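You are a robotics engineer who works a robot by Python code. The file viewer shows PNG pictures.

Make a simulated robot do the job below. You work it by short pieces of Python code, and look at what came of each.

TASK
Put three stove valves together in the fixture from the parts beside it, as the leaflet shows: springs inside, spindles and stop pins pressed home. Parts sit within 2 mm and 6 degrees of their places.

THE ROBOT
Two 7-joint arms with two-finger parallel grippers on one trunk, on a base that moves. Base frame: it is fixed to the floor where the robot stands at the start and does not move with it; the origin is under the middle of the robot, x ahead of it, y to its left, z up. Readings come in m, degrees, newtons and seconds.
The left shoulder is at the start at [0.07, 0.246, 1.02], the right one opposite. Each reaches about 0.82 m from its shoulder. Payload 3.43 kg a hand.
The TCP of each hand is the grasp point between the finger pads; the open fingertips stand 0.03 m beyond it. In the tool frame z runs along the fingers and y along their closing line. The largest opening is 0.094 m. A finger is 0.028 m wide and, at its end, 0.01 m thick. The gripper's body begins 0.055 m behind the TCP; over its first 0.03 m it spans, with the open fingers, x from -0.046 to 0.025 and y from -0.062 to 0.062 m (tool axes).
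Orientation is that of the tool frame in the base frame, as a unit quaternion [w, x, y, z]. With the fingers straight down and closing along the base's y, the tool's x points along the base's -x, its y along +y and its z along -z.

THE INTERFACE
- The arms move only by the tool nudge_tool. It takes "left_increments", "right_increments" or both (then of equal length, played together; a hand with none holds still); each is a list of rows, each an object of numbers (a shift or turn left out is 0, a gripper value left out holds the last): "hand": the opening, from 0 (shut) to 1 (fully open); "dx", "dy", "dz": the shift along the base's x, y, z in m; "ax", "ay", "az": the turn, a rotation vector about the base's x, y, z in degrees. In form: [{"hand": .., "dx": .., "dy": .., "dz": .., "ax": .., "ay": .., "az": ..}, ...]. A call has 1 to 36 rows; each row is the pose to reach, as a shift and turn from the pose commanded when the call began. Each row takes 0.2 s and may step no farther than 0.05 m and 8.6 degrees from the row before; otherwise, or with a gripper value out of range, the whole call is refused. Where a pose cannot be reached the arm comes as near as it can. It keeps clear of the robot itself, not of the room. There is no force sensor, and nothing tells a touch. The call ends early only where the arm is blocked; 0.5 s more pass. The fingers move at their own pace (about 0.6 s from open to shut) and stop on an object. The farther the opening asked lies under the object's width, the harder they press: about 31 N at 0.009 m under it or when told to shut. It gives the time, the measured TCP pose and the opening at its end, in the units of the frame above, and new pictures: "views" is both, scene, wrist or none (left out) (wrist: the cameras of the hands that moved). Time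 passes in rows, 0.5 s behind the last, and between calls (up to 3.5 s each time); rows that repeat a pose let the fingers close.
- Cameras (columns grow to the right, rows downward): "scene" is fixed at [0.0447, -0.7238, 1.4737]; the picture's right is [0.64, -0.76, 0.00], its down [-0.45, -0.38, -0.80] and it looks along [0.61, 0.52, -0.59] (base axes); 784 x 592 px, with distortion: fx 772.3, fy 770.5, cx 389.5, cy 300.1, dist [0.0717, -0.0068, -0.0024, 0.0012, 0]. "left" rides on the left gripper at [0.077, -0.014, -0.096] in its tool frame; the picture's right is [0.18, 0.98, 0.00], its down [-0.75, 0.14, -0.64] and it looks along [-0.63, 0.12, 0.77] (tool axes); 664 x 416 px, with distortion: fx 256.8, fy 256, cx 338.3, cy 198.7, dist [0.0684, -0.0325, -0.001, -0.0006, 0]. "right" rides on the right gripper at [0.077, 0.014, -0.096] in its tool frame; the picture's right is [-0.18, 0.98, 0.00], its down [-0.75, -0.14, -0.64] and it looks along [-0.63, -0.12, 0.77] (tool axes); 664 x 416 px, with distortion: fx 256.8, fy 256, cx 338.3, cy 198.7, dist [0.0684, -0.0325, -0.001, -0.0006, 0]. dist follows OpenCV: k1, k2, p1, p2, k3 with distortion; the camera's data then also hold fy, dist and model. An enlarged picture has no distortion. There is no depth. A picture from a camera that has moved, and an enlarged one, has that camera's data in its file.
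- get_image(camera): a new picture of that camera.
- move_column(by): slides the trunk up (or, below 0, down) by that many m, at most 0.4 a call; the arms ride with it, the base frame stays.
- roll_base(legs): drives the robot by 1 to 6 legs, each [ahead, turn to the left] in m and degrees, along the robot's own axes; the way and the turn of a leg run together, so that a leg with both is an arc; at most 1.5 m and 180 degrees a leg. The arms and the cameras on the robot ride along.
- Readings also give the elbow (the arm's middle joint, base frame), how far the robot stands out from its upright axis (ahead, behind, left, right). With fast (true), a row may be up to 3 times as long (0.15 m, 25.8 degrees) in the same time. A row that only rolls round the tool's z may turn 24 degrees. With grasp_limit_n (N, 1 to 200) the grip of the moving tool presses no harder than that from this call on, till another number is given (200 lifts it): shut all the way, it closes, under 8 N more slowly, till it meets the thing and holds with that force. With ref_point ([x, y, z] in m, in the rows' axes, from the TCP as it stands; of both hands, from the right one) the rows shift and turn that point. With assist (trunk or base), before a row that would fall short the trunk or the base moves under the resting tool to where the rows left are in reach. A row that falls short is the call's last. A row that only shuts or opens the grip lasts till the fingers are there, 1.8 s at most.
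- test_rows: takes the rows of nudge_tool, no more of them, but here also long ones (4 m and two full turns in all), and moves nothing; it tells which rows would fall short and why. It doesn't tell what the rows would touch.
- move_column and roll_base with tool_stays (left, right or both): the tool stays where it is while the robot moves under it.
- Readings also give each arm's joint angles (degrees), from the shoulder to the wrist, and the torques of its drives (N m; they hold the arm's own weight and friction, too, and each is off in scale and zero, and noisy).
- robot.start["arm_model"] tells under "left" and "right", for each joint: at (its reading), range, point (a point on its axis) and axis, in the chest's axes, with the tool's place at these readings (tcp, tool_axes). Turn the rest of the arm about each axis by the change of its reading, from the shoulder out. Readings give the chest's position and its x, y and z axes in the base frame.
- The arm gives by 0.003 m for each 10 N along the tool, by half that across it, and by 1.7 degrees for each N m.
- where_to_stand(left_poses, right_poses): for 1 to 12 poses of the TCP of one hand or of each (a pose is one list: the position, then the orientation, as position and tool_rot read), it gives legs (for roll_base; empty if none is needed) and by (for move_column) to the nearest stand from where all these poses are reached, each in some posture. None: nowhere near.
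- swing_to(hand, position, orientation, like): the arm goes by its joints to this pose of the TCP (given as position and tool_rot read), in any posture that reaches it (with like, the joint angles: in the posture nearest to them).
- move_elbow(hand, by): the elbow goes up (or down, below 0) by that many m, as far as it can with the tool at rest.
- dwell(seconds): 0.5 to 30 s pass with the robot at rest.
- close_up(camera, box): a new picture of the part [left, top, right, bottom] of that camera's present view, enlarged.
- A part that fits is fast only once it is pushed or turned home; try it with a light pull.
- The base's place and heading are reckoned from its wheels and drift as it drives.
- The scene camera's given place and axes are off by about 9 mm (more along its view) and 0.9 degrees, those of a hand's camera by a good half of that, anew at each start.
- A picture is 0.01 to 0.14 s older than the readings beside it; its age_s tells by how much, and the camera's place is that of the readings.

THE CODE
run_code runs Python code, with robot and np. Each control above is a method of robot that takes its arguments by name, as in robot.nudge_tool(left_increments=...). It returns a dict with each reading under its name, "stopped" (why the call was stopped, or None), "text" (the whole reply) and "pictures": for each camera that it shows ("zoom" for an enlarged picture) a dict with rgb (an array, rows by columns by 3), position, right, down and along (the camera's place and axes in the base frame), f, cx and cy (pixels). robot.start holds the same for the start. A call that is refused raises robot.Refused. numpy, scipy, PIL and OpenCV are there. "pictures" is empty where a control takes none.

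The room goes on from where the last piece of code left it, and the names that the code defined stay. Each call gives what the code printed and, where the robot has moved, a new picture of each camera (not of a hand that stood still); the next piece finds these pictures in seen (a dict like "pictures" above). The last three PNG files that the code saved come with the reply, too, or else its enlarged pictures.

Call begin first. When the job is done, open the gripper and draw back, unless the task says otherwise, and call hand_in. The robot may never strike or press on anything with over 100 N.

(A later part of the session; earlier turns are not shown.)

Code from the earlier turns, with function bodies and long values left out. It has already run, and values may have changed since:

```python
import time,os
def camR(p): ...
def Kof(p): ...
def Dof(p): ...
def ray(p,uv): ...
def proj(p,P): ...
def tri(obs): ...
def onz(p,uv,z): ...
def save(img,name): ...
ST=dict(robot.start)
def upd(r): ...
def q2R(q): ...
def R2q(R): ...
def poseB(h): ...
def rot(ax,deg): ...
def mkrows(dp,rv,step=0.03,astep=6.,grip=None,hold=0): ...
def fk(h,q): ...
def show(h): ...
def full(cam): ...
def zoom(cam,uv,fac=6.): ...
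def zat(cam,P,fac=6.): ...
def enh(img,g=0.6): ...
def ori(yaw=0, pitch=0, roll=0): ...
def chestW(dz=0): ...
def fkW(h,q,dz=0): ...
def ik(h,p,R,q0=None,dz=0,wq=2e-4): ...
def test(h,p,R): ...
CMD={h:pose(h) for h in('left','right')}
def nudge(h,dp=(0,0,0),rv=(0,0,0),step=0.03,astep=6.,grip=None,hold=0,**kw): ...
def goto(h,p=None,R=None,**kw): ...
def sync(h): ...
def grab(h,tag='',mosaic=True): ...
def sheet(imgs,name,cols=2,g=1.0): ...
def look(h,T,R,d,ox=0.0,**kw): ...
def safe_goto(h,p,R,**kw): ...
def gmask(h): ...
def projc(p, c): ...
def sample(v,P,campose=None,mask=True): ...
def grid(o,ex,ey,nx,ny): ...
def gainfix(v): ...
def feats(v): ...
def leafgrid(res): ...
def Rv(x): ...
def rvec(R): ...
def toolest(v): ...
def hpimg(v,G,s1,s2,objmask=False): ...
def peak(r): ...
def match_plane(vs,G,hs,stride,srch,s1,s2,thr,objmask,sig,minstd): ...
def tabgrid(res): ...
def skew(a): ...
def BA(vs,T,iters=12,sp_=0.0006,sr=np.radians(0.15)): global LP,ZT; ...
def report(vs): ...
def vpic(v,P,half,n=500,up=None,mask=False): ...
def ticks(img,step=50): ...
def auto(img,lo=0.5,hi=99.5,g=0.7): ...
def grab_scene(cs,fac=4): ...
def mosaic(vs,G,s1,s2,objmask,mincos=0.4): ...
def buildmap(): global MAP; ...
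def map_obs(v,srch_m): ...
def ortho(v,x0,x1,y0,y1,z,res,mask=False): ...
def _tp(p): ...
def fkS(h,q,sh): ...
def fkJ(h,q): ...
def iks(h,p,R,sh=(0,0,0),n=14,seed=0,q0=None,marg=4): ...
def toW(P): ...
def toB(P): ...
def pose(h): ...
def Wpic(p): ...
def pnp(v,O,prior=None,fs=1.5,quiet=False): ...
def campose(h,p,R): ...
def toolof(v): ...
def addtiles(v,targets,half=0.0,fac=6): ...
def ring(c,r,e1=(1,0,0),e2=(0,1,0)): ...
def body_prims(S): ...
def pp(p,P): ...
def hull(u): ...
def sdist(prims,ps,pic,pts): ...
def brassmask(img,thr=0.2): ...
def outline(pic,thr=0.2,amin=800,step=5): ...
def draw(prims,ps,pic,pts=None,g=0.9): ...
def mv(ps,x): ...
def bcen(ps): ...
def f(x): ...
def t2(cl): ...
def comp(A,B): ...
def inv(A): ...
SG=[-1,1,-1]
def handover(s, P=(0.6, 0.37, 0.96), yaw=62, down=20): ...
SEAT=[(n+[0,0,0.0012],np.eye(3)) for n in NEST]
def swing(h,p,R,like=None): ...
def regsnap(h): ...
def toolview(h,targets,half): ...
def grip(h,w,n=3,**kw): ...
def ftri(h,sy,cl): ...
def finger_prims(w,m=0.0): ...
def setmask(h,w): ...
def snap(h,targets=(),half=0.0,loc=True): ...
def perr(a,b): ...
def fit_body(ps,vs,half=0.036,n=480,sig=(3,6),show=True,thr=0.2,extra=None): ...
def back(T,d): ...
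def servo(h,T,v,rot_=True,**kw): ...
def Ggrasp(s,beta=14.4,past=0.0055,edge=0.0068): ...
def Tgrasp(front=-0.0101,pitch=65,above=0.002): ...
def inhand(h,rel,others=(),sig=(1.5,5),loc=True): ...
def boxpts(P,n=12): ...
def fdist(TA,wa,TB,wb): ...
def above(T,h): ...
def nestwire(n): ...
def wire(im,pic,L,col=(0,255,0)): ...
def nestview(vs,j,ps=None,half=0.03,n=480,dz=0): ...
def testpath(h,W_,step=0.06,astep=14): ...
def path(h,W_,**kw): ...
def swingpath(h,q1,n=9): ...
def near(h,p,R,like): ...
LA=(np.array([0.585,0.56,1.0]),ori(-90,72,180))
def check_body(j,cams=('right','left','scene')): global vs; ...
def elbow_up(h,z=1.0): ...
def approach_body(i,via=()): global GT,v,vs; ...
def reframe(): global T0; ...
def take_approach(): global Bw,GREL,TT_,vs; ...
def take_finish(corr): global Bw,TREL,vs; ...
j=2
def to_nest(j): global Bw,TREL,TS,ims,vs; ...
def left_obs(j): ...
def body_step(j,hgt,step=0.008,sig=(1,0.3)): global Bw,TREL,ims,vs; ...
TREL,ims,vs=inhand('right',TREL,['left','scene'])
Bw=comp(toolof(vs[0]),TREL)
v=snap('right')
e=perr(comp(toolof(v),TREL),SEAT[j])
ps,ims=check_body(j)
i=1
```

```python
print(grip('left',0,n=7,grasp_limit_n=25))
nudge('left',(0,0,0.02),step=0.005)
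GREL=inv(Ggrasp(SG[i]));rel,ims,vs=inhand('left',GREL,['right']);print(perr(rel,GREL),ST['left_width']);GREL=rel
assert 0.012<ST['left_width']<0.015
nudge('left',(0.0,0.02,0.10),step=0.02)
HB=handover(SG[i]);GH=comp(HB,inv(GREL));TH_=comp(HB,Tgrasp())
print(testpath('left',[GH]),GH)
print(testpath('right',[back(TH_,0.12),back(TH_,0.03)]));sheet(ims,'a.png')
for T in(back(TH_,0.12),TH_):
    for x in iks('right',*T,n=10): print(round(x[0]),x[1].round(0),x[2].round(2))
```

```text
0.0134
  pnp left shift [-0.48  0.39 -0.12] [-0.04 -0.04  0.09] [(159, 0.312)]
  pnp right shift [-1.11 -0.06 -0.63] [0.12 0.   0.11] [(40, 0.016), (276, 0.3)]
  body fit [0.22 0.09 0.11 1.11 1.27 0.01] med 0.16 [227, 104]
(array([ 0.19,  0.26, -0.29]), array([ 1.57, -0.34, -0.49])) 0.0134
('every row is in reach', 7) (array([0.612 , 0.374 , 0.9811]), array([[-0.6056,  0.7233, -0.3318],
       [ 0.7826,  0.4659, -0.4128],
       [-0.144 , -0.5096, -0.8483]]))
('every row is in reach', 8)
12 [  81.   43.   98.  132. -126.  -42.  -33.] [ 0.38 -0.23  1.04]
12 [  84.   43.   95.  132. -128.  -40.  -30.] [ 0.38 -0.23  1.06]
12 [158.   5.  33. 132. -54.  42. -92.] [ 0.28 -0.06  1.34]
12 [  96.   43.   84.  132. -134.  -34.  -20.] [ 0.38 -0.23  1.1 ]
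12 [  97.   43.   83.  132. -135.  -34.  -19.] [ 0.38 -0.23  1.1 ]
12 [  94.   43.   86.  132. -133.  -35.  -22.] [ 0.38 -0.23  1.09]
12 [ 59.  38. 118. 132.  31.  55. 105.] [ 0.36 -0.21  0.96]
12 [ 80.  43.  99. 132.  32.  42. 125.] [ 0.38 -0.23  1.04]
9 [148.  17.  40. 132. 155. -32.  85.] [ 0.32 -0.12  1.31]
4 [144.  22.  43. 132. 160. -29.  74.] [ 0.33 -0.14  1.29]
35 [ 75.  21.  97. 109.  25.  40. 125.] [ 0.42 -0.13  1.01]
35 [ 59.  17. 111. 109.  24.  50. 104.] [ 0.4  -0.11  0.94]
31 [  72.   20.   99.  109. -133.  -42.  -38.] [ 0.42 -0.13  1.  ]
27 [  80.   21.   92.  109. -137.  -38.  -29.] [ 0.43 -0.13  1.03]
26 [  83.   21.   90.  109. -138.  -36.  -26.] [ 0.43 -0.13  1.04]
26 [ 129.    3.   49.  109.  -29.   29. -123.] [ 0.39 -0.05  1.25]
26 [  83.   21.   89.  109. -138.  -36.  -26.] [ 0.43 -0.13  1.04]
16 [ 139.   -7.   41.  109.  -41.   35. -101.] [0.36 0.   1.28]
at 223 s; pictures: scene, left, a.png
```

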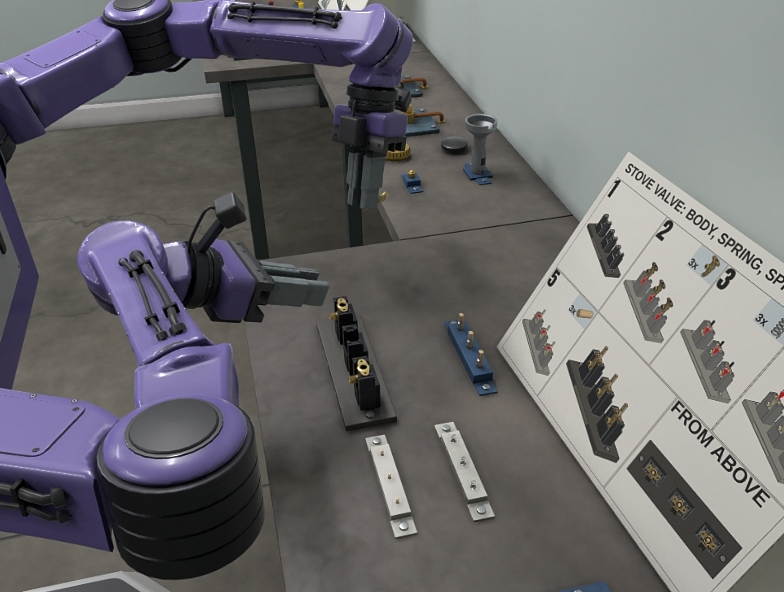

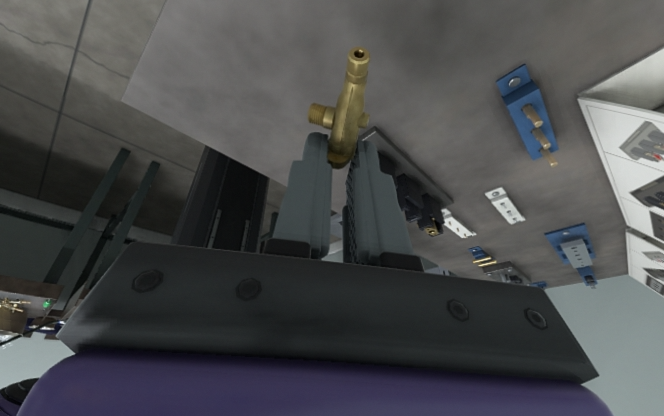

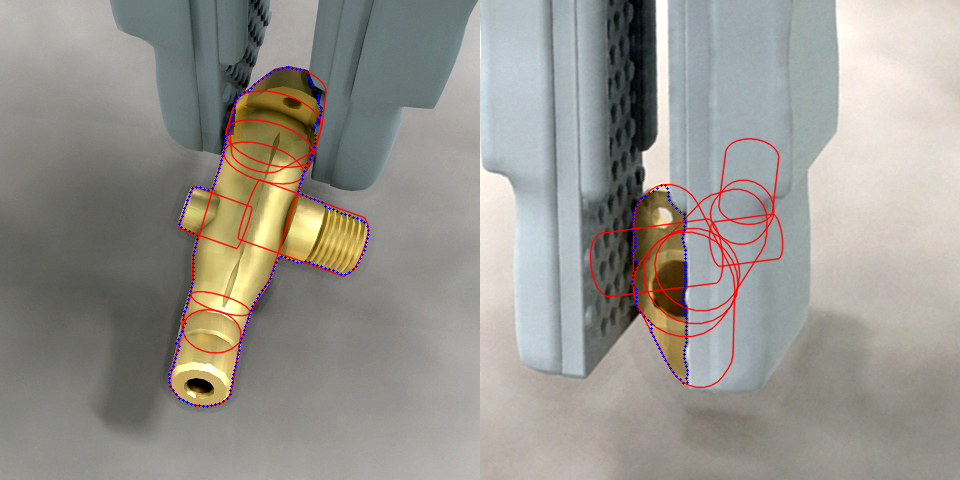

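```python
assert path('left',[GH],step=0.02,astep=6);show('left')
assert path('right',[back(TH_,0.12),back(TH_,0.03)],step=0.02,grip=0.022/0.094);show('right');print(toW(ST['right_elbow']))
take_approach()
```

```text
left p [0.6133 0.3741 0.9803] x [-0.605  0.783 -0.147] y [ 0.724  0.464 -0.511] z [-0.332 -0.415 -0.847] w 0.0134 q [118.5, 39.8, 56.6, 78.8, -1.3, -104.2, 6.2]
right p [0.5459 0.3348 0.9815] x [ 0.883 -0.47   0.   ] y [-0.161 -0.302 -0.94 ] z [ 0.442  0.829 -0.342] w 0.0216 q [55.7, 20.3, 114.9, 115.1, 23.6, 54.1, 101.2]
[ 0.3883 -0.1299  0.9299]
  pnp left shift [-0.39  0.19  0.53] [ 0.09 -0.08  0.1 ] [(165, 0.378)]
  pnp right shift [-0.81  0.14  0.56] [ 0.05  0.11 -0.01] [(76, 0.307)]
  body fit [ 0.18 -0.28 -0.28 -0.02 -1.05  0.19] med 0.352 [214, 317, 138]
clear 2.0353906001138804
  servo err [ 10.97  19.31 -11.09] [-0.16 -1.34  0.4 ]
  pnp left shift [-0.65  0.1   0.45] [ 0.08 -0.1   0.12] [(165, 0.363)]
  pnp right shift [-0.79 -0.01  0.19] [0.   0.07 0.05] [(75, 0.285)]
  body fit [ 0.01  0.1   0.07  0.33 -0.7   0.22] med 0.252 [215, 200]
  servo err [ 2.7   4.83 -2.22] [ 0.5  -0.62  0.11]
  pnp left shift [-0.46  0.36  0.21] [ 0.05 -0.1   0.12] [(165, 0.299)]
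  pnp right shift [-0.74 -0.27  0.  ] [-0.1   0.24 -0.03] [(72, 0.306)]
  body fit [ 0.01  0.22  0.19 -0.01 -0.14  0.14] med 0.172 [211, 172]
T in body frame err (array([-0.98, -1.49,  0.51]), array([ 0.12, -0.06,  0.59]))
at 233 s; pictures: scene, right, left, a.png
```

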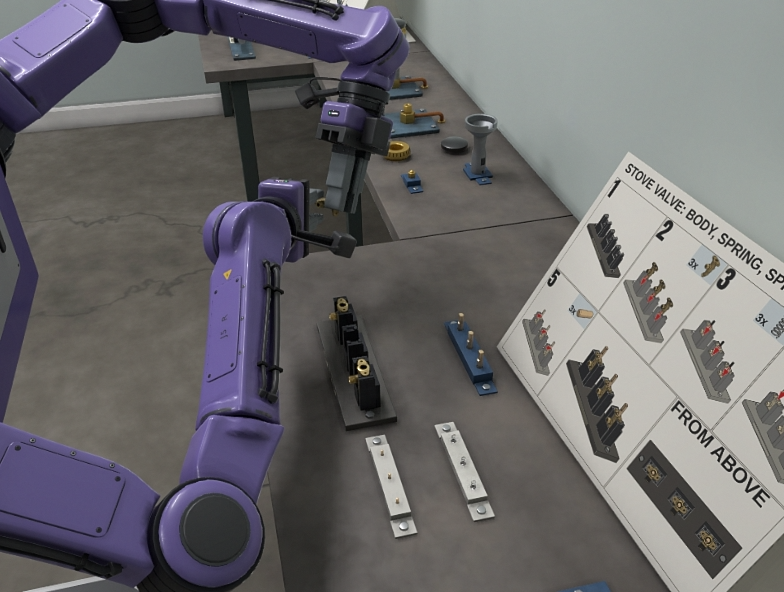

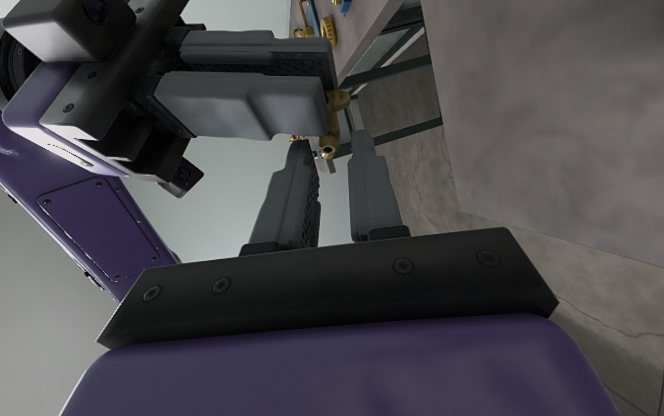

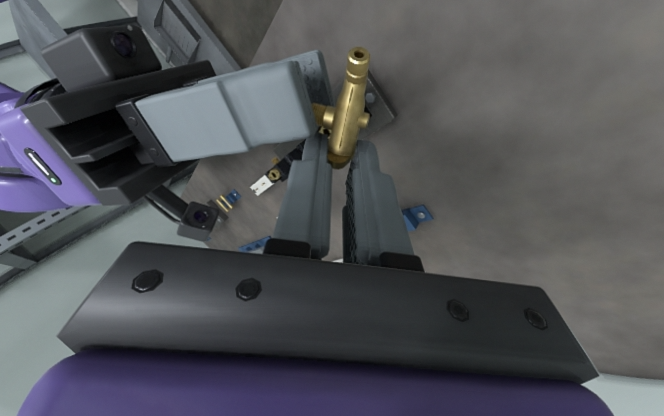

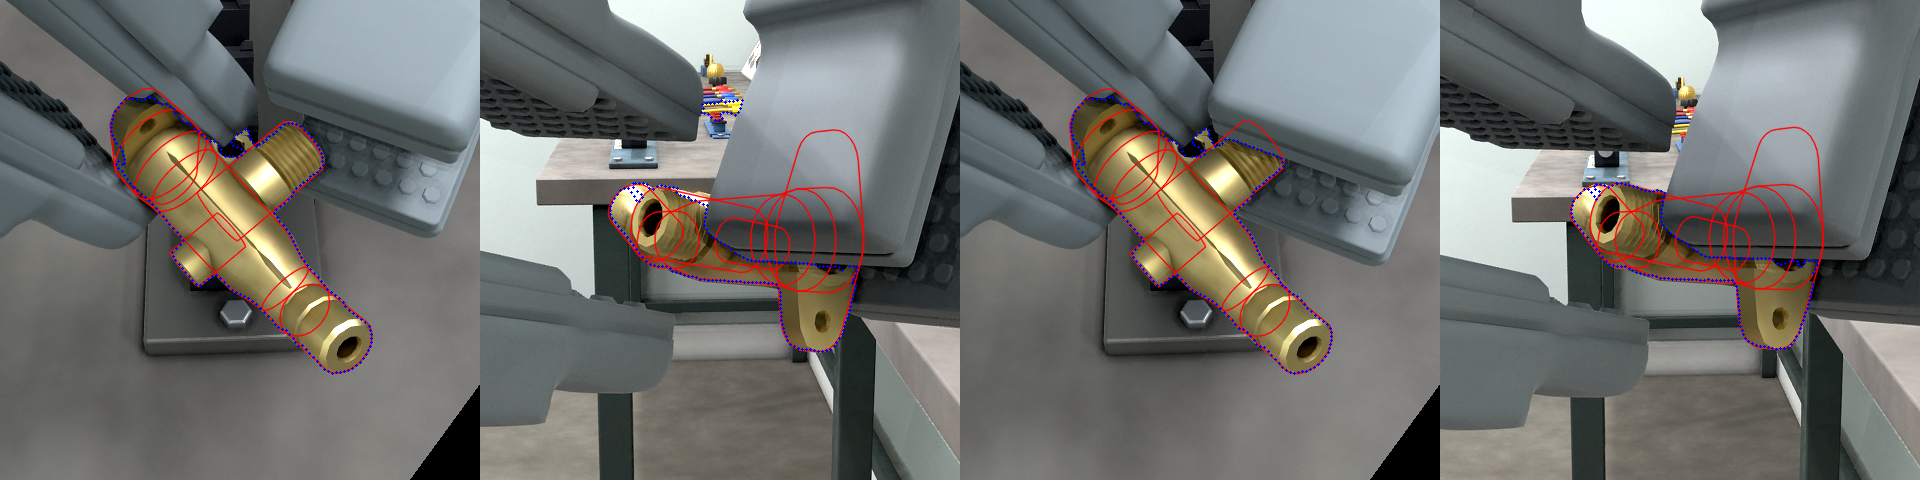

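```python
nudge('right',Bw[1]@np.array([0.001,0.0013,-0.0005]))
rel,ims2,vs=inhand('left',GREL,['right'],sig=(1,1.5));Bw=comp(toolof(vs[0]),rel)
e=perr(comp(inv(Bw),toolof(vs[1])),Tgrasp());print('T err',e)
if np.abs(e[0]).max()<1.0:
    take_finish(-0.6*e[0]);nudge('left',(0,0.09,0.04),grip=1.0)
else: sheet(ims2,'a.png')
```

```text
pnp left shift [-0.38  0.24  0.32] [ 0.06 -0.08  0.11] [(168, 0.336)]
  pnp right shift [-0.31 -0.35  0.24] [0.01 0.06 0.04] [(71, 0.339)]
  body fit [ 0.05  0.12  0.05 -0.14 -0.17  0.37] med 0.203 [210, 169]
T err (array([ 1.05, -0.16, -0.97]), array([ 0.28, -0.29,  0.86]))
at 234 s; pictures: scene, a.png
```

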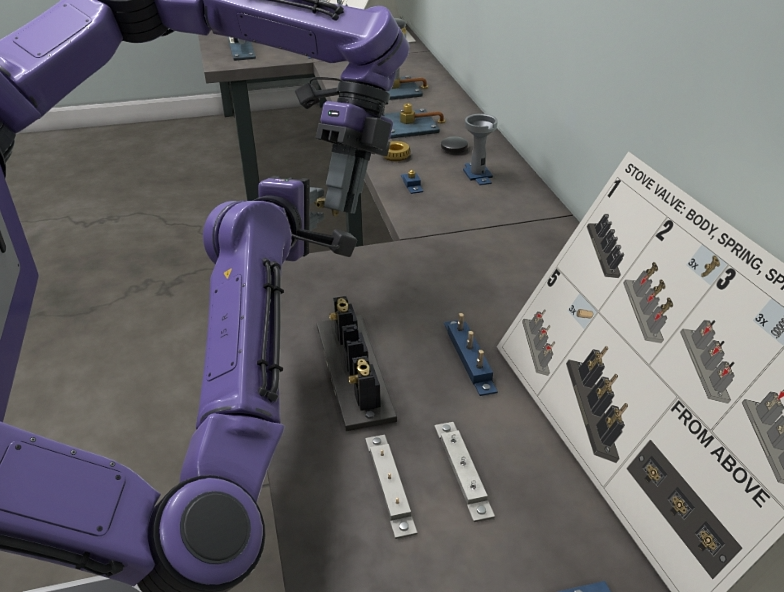

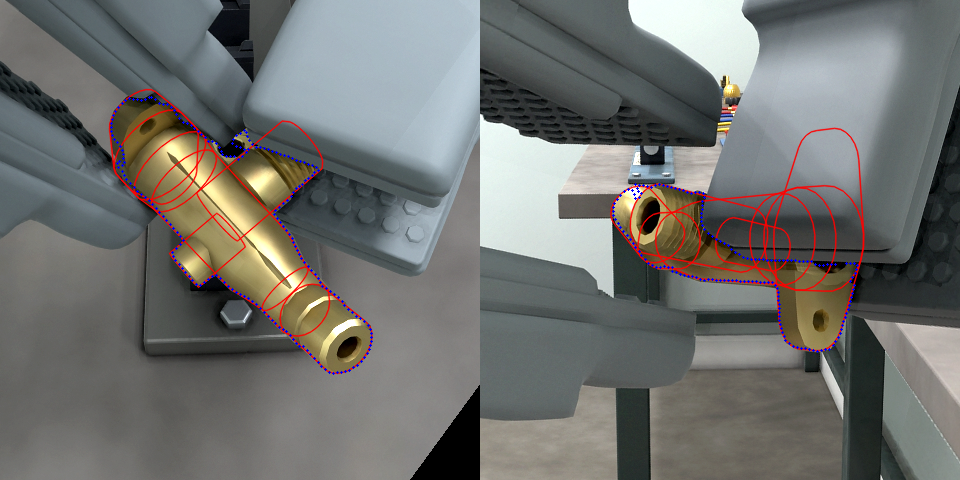

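```python
def Terr():
    global vs,Bw,ims2
    rel,ims2,vs=inhand('left',GREL,['right'],sig=(1,1.5));Bw=comp(toolof(vs[0]),rel)
    e=perr(comp(inv(Bw),toolof(vs[1])),Tgrasp());print('T err',e,ST['right_joint angles']);return e
upd(robot.dwell(seconds=2));e=Terr()
nudge('right',Bw[1]@(-e[0]/1000),hold=5);e=Terr()
upd(robot.dwell(seconds=2));e=Terr()
sheet(ims2,'a.png')
```

```text
pnp left shift [-0.24  0.37  0.11] [ 0.04 -0.07  0.12] [(167, 0.361)]
  pnp right shift [-0.35 -0.04  0.28] [0.   0.04 0.03] [(72, 0.333)]
  body fit [-0.03  0.13  0.07 -0.02 -0.08  0.07] med 0.158 [206, 169]
T err (array([ 1.09,  0.06, -0.95]), array([ 0.04, -0.07,  0.93])) [55.2, 16.0, 113.3, 109.0, 22.2, 50.0, 100.1]
  pnp left shift [-0.59  0.25  0.39] [ 0.07 -0.08  0.12] [(165, 0.343)]
  pnp right shift [-0.44 -0.25 -0.06] [-0.02  0.07 -0.02] [(73, 0.294)]
  body fit [ 0.01  0.06 -0.02 -0.09 -0.2   0.2 ] med 0.19 [212, 169]
T err (array([-0.31,  0.26,  0.43]), array([ 0.18, -0.2 ,  0.86])) [55.2, 16.4, 113.4, 109.4, 22.4, 50.1, 100.1]
  pnp left shift [-0.53  0.32  0.31] [ 0.06 -0.09  0.13] [(171, 0.335)]
  pnp right shift [-0.35 -0.26 -0.03] [-0.02  0.09 -0.  ] [(72, 0.315)]
  body fit [ 0.03  0.11  0.02 -0.18 -0.03  0.3 ] med 0.203 [214, 171]
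T err (array([-0.35,  0.16,  0.4 ]), array([ 0.2 , -0.31,  1.01])) [55.2, 16.4, 113.4, 109.4, 22.4, 50.1, 100.1]
at 239 s; pictures: scene, a.png
```

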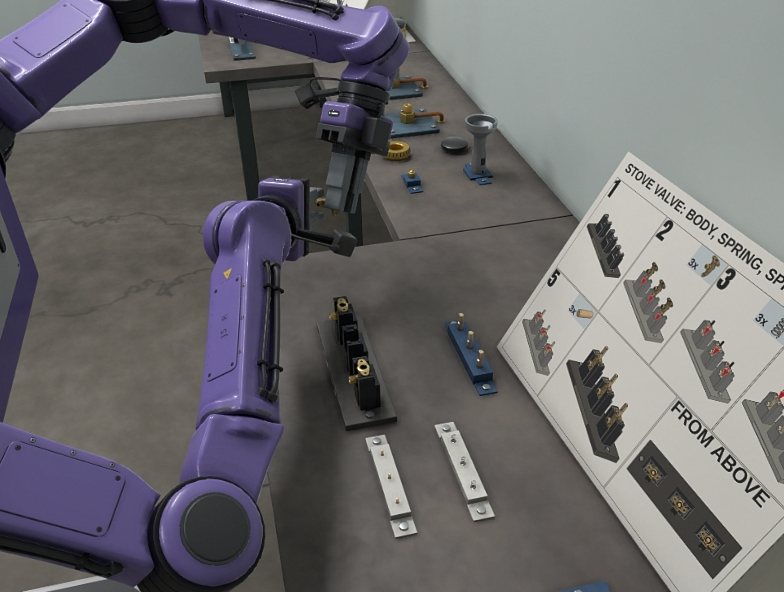

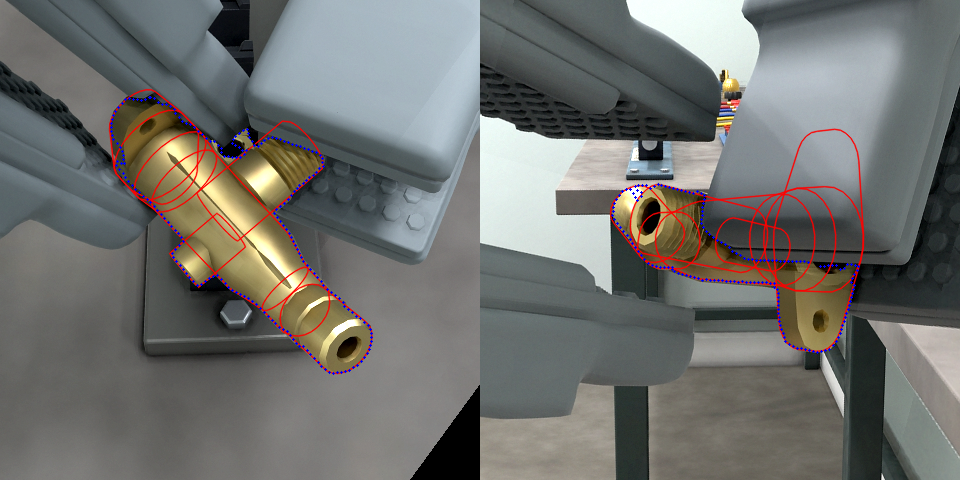

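```python
take_finish([0,0,0]);nudge('left',(0,0.09,0.04),grip=1.0)
elbow_up('right',1.05)
j=1;to_nest(j)
print(path('left',[LA]));left_obs(j)
TREL,ims,vs=inhand('right',TREL,['left','scene']);Bw=comp(toolof(vs[0]),TREL);print('body vs aim',perr(Bw,above(SEAT[j],0.06)))
sheet(ims+nestview(vs,j,half=0.024),'b.png',3)
```

```text
0.008
  pnp left shift [-0.37  0.31  0.29] [ 0.09 -0.07  0.11] [(165, 0.354)]
  pnp right shift [-0.41 -0.26 -0.19] [ 0.    0.13 -0.04] [(72, 0.285)]
  body fit [ 0.03  0.1   0.1   0.23  0.19 -0.08] med 0.202 [206, 167]
(array([ 0.04,  0.05, -0.03]), array([ 0.02,  0.3 , -0.08]))
vs plan (array([-0.33,  0.16,  0.45]), array([-0.31, -0.07,  0.82]))
0.0191
  pnp right shift [-0.49 -0.24  0.18] [-0.04  0.1  -0.05] [(74, 0.362)]
  pnp left shift [-0.96  0.3   0.34] [ 0.12 -0.03  0.07] [(145, 0.334)]
  body fit [ 0.18  0.02  0.16  0.08 -0.2  -0.07] med 0.185 [274, 227]
(array([ 0.14, -0.2 ,  0.  ]), array([ 0.16,  0.12, -0.11])) vs plan (array([-0.42,  0.12,  0.42]), array([-0.28,  0.05,  0.63]))
right elbow [ 0.43 -0.14  1.04]
right elbow [ 0.38 -0.01  1.27]
right elbow [ 0.39 -0.01  1.24]
right p [0.5411 0.2102 0.9064] x [0.423 0.009 0.906] y [ 0.014 -1.     0.004] z [ 0.906  0.011 -0.423] w 0.0079 q [127.2, -3.9, 51.4, 123.1, 17.1, 93.7, 112.4]
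True
left p [0.5854 0.3827 0.9283] x [-0.002 -0.308  0.951] y [-1.     0.002 -0.002] z [-0.002 -0.951 -0.308] w 0.0943 q [128.9, 51.8, 21.8, 98.5, 41.0, -69.1, 76.9]
  pnp right shift [-0.4  -0.18 -0.65] [ 0.07 -0.13  0.04] [(3, 0.09), (264, 0.238)]
  pnp left shift [-0.23 -0.67  0.44] [-0.02 -0.05 -0.08] [(12, 0.027), (162, 0.278)]
  body fit [ 0.16  0.16 -0.1  -0.26 -0.08 -0.01] med 0.178 [209, 257, 203]
body vs aim (array([-1.39,  0.15, -1.34]), array([-0.14, -0.29,  0.2 ]))
at 260 s; pictures: scene, right, left, a.png, b.png
```

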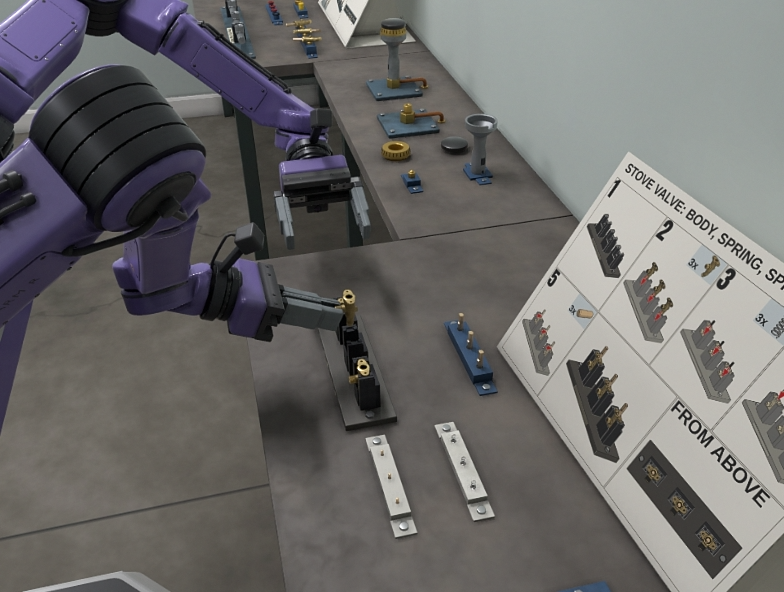

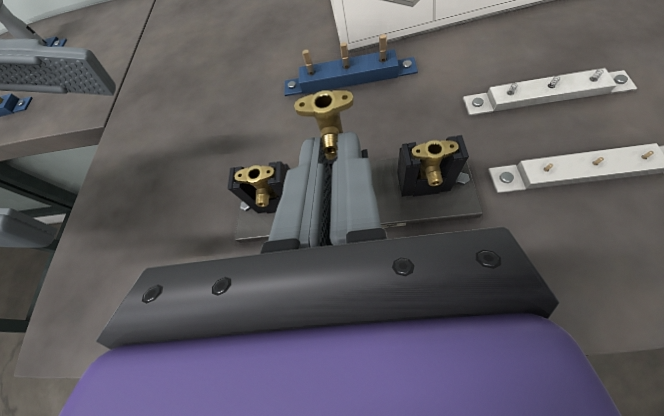

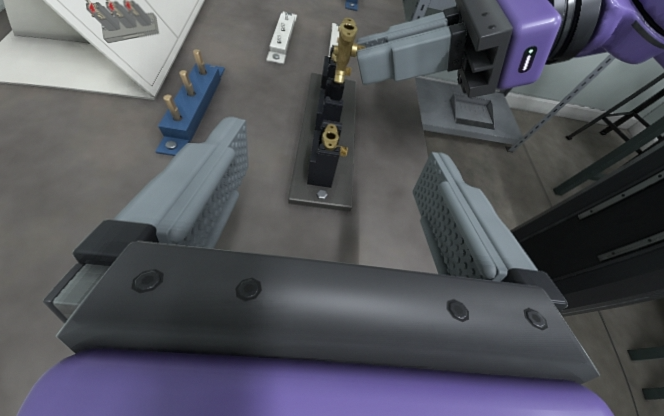

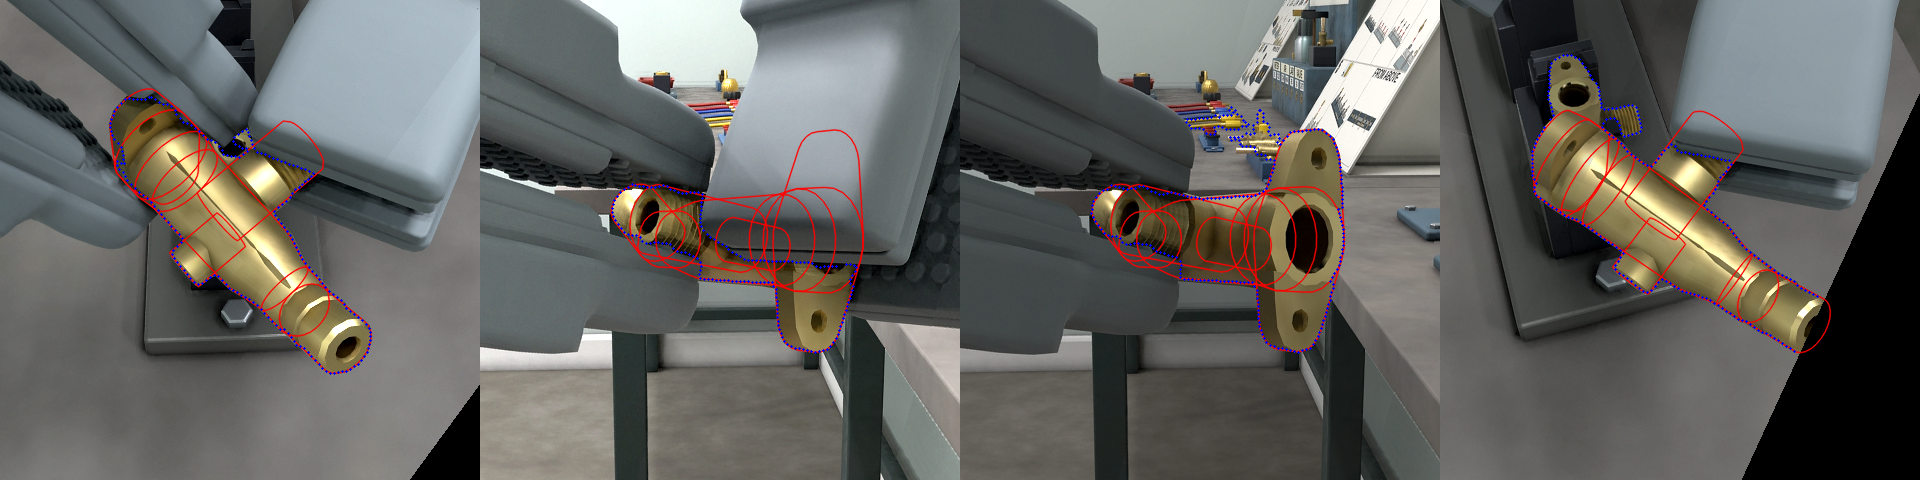

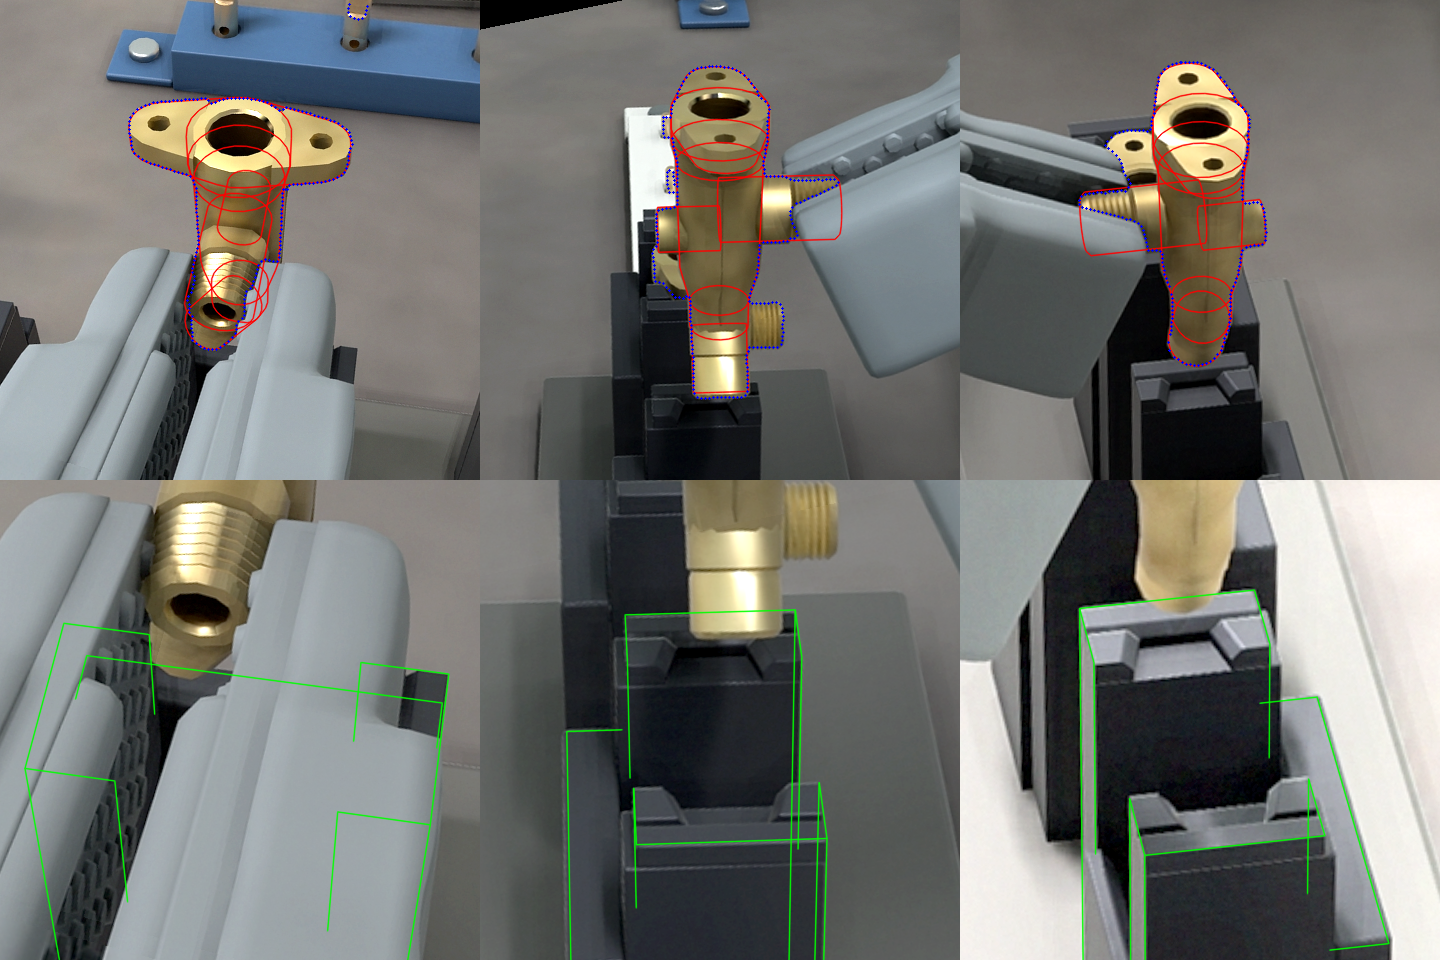

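```python
body_step(j,0.04,sig=(1,2));body_step(j,0.015);body_step(j,0.004)
e=perr(comp(toolof(vs[0]),TREL),SEAT[j]);nudge('right',(-e[0]+[0.1,0,0])/1000,step=0.0025)
v=snap('right');e=perr(comp(toolof(v),TREL),SEAT[j]);print('by tool',e)
if np.abs(e[0]).max()<1.0:
    print(grip('right',0.018,n=3));nudge('right',(-0.02,0,0.004),step=0.006)
ps,ims=check_body(j);sheet(ims+nestview(vs,j,half=0.024),'a.png',3)
```

```text
servo err [  1.31   0.03 -18.44] [ 0.14  0.29 -0.2 ]
  pnp right shift [-0.81  0.24 -1.67] [ 0.02 -0.12  0.09] [(2, 0.75), (243, 0.234)]
  pnp left shift [-0.38 -0.46  0.39] [ 0.   -0.01  0.01] [(15, 0.018), (190, 0.244)]
  body fit [-0.02 -0.02  0.04 -0.07 -0.03 -0.18] med 0.165 [192, 232, 225]
body vs aim 0.04 (array([ 1.64, -0.18,  1.41]), array([-0.13,  0.17, -0.02])) by tool (array([ 1.67, -0.18,  1.37]), array([-0.06,  0.2 ,  0.16])) elbow [ 0.4  -0.01  1.23]
  servo err [ -1.6    0.19 -26.54] [ 0.13 -0.17  0.02]
  pnp right shift [-0.93 -0.3  -0.23] [ 0.01 -0.02  0.02] [(199, 0.259)]
  pnp left shift [-0.55 -0.57  0.48] [ 0.03 -0.04  0.  ] [(16, 0.017), (209, 0.283)]
  body fit [ 0.24  0.34  0.14  1.14 -0.87  1.41] med 0.519 [177, 256, 274]
body vs aim 0.015 (array([-0.6 ,  0.85,  0.17]), array([ 0.97, -0.74,  1.46])) by tool (array([-0.5 ,  0.95,  0.04]), array([-0.17,  0.14,  0.05])) elbow [0.4  0.01 1.21]
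  servo err [  0.54  -0.87 -11.14] [ 0.17 -0.14 -0.05]
  pnp right shift [-0.4   0.1  -0.93] [ 0.11 -0.13  0.09] [(180, 0.24)]
  pnp left shift [-0.38 -0.65  0.64] [-0.01 -0.   -0.06] [(10, 0.022), (192, 0.27)]
  body fit [ 0.72  0.2   0.08  0.24 -2.21  0.04] med 0.712 [170, 226, 225]
body vs aim 0.004 (array([-0.78,  0.03, -0.51]), array([ 0.08, -2.08,  0.04])) by tool (array([-0.66, -0.08, -0.58]), array([-0.16,  0.13,  0.01])) elbow [0.41 0.01 1.2 ]
  pnp right shift [-0.64 -0.25 -1.11] [ 0.   -0.02  0.26] [(66, 0.359)]
by tool (array([ 0.73,  0.54, -0.03]), array([-0.24,  0.12, -0.2 ]))
0.0179
  pnp right shift [-0.44 -0.42 -0.9 ] [ 0.   -0.09 -0.03] [(176, 0.248)]
  pnp left shift [-0.4  -0.34  0.4 ] [ 0.03 -0.03 -0.08] [(16, 0.021), (226, 0.28)]
  body fit [ 0.34  0.53 -0.29  0.96  0.02  1.48] med 0.532 [148, 223, 220]
seated (array([ 0.36,  0.16, -0.29]), array([0.96, 0.02, 1.48]))
at 266 s; pictures: scene, right, a.png
```

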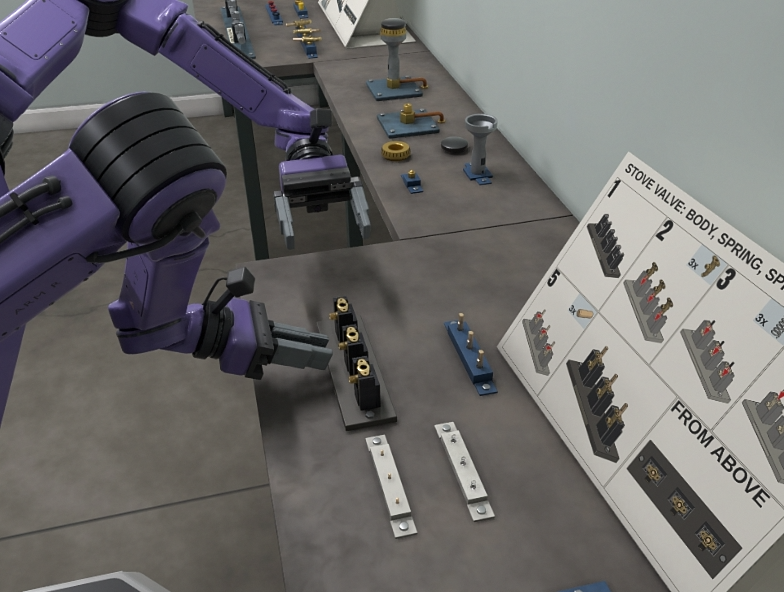

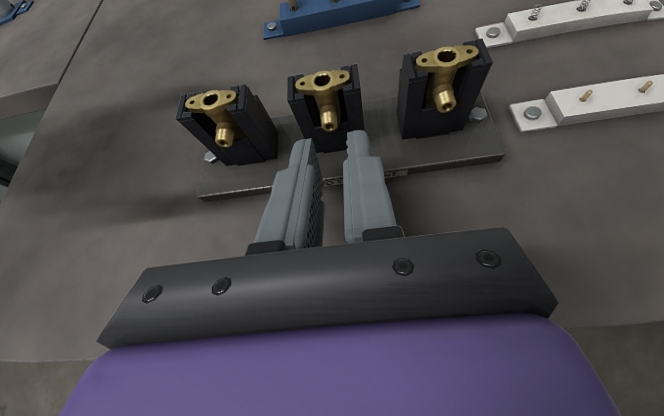

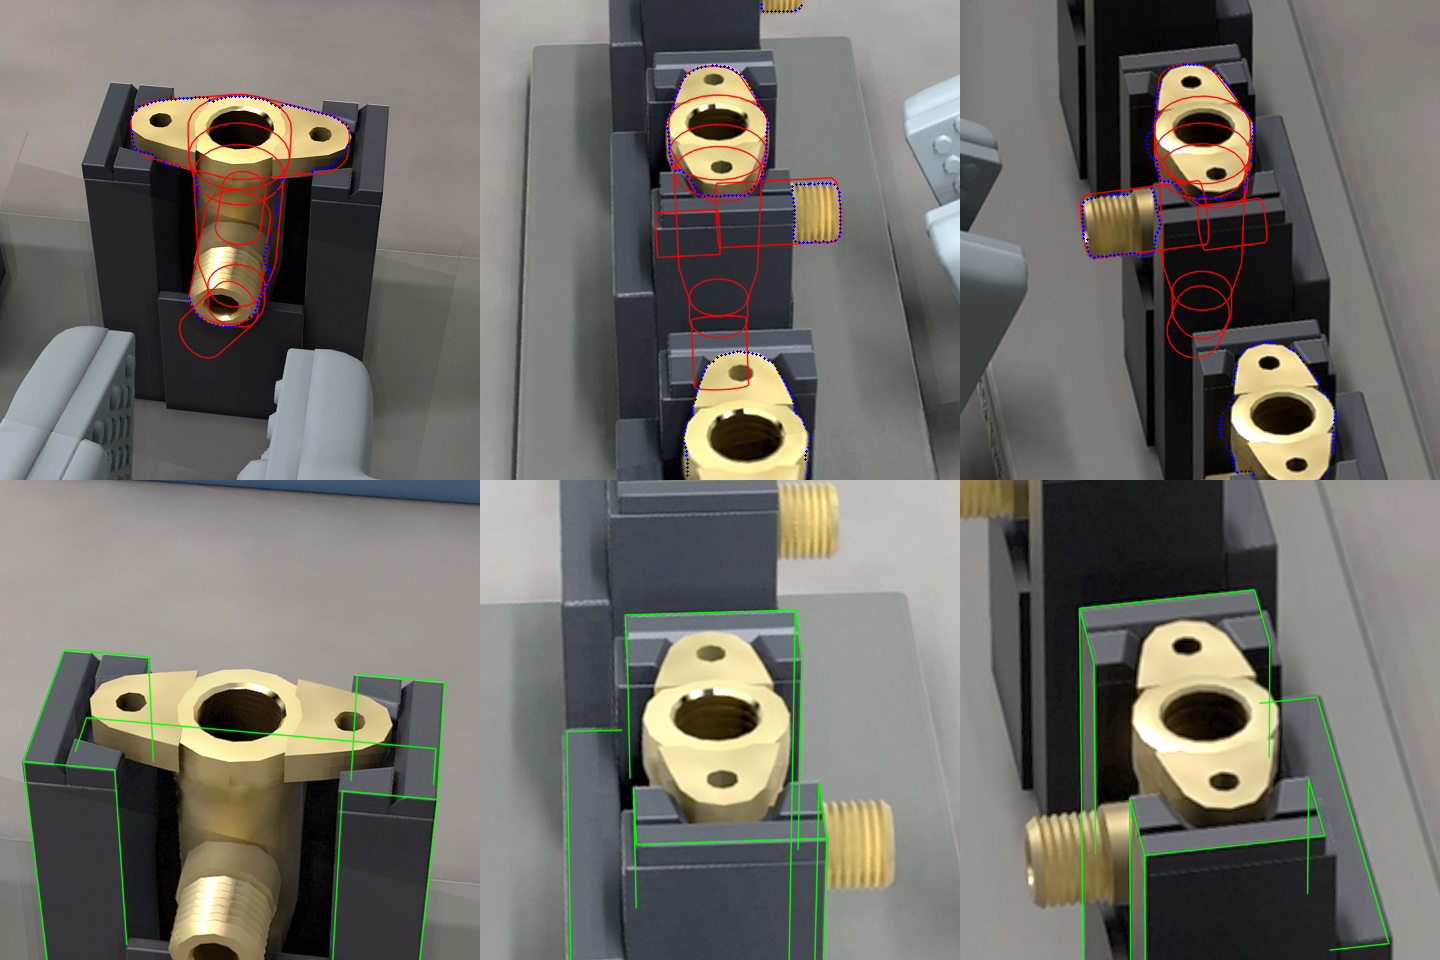

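```python
nudge('right',(-0.01,0,0.03),step=0.015)
print(path('right',[([0.56,0.17,0.97],ori(0,65,180))]));show('right')
import io,contextlib
def qsnap(h,*a,**k):
    with contextlib.redirect_stdout(io.StringIO()): return snap(h,*a,**k)
rs=np.random.RandomState(1);D=[]
mvs=[(0,0,0),(0,0,0),(0.2,0,0),(0.2,0,0),(0.2,0,0),(0.2,0,0),(0,0,0),(-0.2,0,0),(-0.2,0,0),(0,0.3,0),(0,0.3,0),(0,-0.3,0),(0,0,0.3),(0,0,0.3),(0,0,-0.3),(1,0,0),(1,0,0),(1,0,0),(3,0,0),(3,0,0),(-3,0,0),(-3,0,0),(0,0,0),(0,0,0)]
t0=time.time();last=toolof(snap('right'));c0=CMD['right'][0]-last[0]
for m in mvs:
    nudge('right',np.array(m)/1000);T=toolof(qsnap('right'));print(m,'moved',((T[0]-last[0])*1000).round(2),np.degrees(rvec(T[1]@last[1].T)).round(2),'err',((T[0]+c0-CMD['right'][0])*1000).round(2),ST['right_joint angles']);last=T
print(time.time()-t0)
```

```text
True
right p [0.562  0.1699 0.9691] x [0.428 0.005 0.904] y [ 0.006 -1.     0.003] z [ 0.904  0.004 -0.428] w 0.0179 q [134.8, 10.4, 53.0, 128.7, 21.7, 87.3, 105.1]
  pnp right shift [-1.28 -0.13 -0.3 ] [ 0.09 -0.04  0.04] [(48, 0.022), (281, 0.238)]
(0, 0, 0) moved [ 0.18 -0.1  -0.12] [-0.02 -0.07 -0.03] err [ 0.18 -0.1  -0.12] [134.8, 10.3, 53.0, 128.7, 21.6, 87.4, 105.1]
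(0, 0, 0) moved [ 0.05  0.34 -0.01] [-0.02 -0.01 -0.01] err [ 0.23  0.24 -0.13] [134.8, 10.3, 53.0, 128.7, 21.6, 87.4, 105.1]
(0.2, 0, 0) moved [-0.03 -0.11  0.04] [0.01 0.01 0.  ] err [ 0.    0.12 -0.09] [134.8, 10.3, 53.0, 128.7, 21.6, 87.4, 105.1]
(0.2, 0, 0) moved [-0.06 -0.01 -0.1 ] [ 0.   -0.01  0.01] err [-0.26  0.11 -0.19] [134.8, 10.3, 53.0, 128.7, 21.6, 87.4, 105.1]
(0.2, 0, 0) moved [ 0.02  0.   -0.02] [-0.  0.  0.] err [-0.44  0.12 -0.21] [134.8, 10.3, 53.0, 128.7, 21.6, 87.4, 105.1]
(0.2, 0, 0) moved [0.01 0.02 0.02] [ 0.   -0.   -0.01] err [-0.64  0.13 -0.19] [134.8, 10.3, 53.0, 128.7, 21.6, 87.4, 105.1]
(0, 0, 0) moved [0.05 0.01 0.03] [-0.    0.01 -0.  ] err [-0.59  0.14 -0.15] [134.8, 10.3, 53.0, 128.7, 21.6, 87.4, 105.1]
(-0.2, 0, 0) moved [0.03 0.05 0.34] [-0.01  0.02 -0.01] err [-0.36  0.19  0.19] [134.9, 10.4, 53.0, 128.6, 21.7, 87.4, 105.0]
(-0.2, 0, 0) moved [0.09 0.05 0.62] [ 0.02 -0.01  0.01] err [-0.07  0.25  0.81] [134.9, 10.4, 53.1, 128.6, 21.8, 87.4, 105.0]
(0, 0.3, 0) moved [ 0.06  0.02 -0.03] [-0.01 -0.01 -0.01] err [-0.01 -0.03  0.78] [134.9, 10.4, 53.0, 128.6, 21.8, 87.4, 105.0]
(0, 0.3, 0) moved [-0.05 -0.04 -0.01] [0.   0.01 0.01] err [-0.06 -0.37  0.77] [134.9, 10.4, 53.0, 128.6, 21.8, 87.4, 105.0]
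(0, -0.3, 0) moved [ 0.02  0.01 -0.02] [-0.  0.  0.] err [-0.04 -0.06  0.75] [134.9, 10.4, 53.0, 128.6, 21.8, 87.4, 105.0]
(0, 0, 0.3) moved [-0.04  0.   -0.03] [-0.   -0.    0.01] err [-0.08 -0.06  0.42] [134.9, 10.4, 53.0, 128.6, 21.8, 87.4, 105.0]
(0, 0, 0.3) moved [ 0.01  0.02 -0.01] [-0.  0. -0.] err [-0.07 -0.03  0.11] [134.9, 10.4, 53.0, 128.6, 21.8, 87.4, 105.0]
(0, 0, -0.3) moved [-0.33  0.1  -0.08] [ 0. -0.  0.] err [-0.4   0.06  0.34] [134.9, 10.3, 53.1, 128.7, 21.8, 87.5, 105.0]
(1, 0, 0) moved [ 0.35  0.27 -0.15] [-0.   -0.01 -0.  ] err [-1.05  0.33  0.19] [134.8, 10.3, 53.0, 128.6, 21.7, 87.4, 105.0]
(1, 0, 0) moved [ 1.16 -0.16 -0.23] [ 0.01 -0.02 -0.02] err [-0.89  0.18 -0.04] [134.7, 10.4, 53.0, 128.4, 21.7, 87.3, 104.9]
(1, 0, 0) moved [ 0.28 -0.13 -0.03] [0.   0.01 0.02] err [-1.62  0.05 -0.08] [134.7, 10.4, 53.0, 128.4, 21.7, 87.2, 104.9]
(3, 0, 0) moved [ 3.4  -0.5   0.58] [-0.01  0.01 -0.01] err [-1.22 -0.45  0.5 ] [134.6, 10.6, 52.8, 127.9, 21.6, 86.8, 104.7]
(3, 0, 0) moved [ 3.16  0.66 -0.46] [-0.03  0.02  0.03] err [-1.06  0.21  0.05] [134.3, 10.6, 52.7, 127.3, 21.6, 86.3, 104.4]
(-3, 0, 0) moved [-2.41 -0.25 -0.14] [ 0.04 -0.04 -0.04] err [-0.47 -0.05 -0.1 ] [134.4, 10.6, 52.8, 127.8, 21.5, 86.8, 104.7]
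(-3, 0, 0) moved [-2.87  0.55  0.12] [ 0.01 -0.    0.02] err [-0.34  0.5   0.02] [134.5, 10.4, 53.0, 128.1, 21.6, 87.2, 104.8]
(0, 0, 0) moved [-0.2   0.07 -0.1 ] [-0.01  0.    0.  ] err [-0.54  0.57 -0.08] [134.6, 10.4, 53.0, 128.1, 21.6, 87.2, 104.8]
(0, 0, 0) moved [-0.05  0.04 -0.05] [-0.01 -0.01 -0.  ] err [-0.59  0.61 -0.12] [134.5, 10.4, 53.0, 128.1, 21.6, 87.2, 104.8]
223.68560409545898
at 278 s; pictures: scene, right, 1733_zoom.png, 1734_zoom.png, 1735_zoom.png
```

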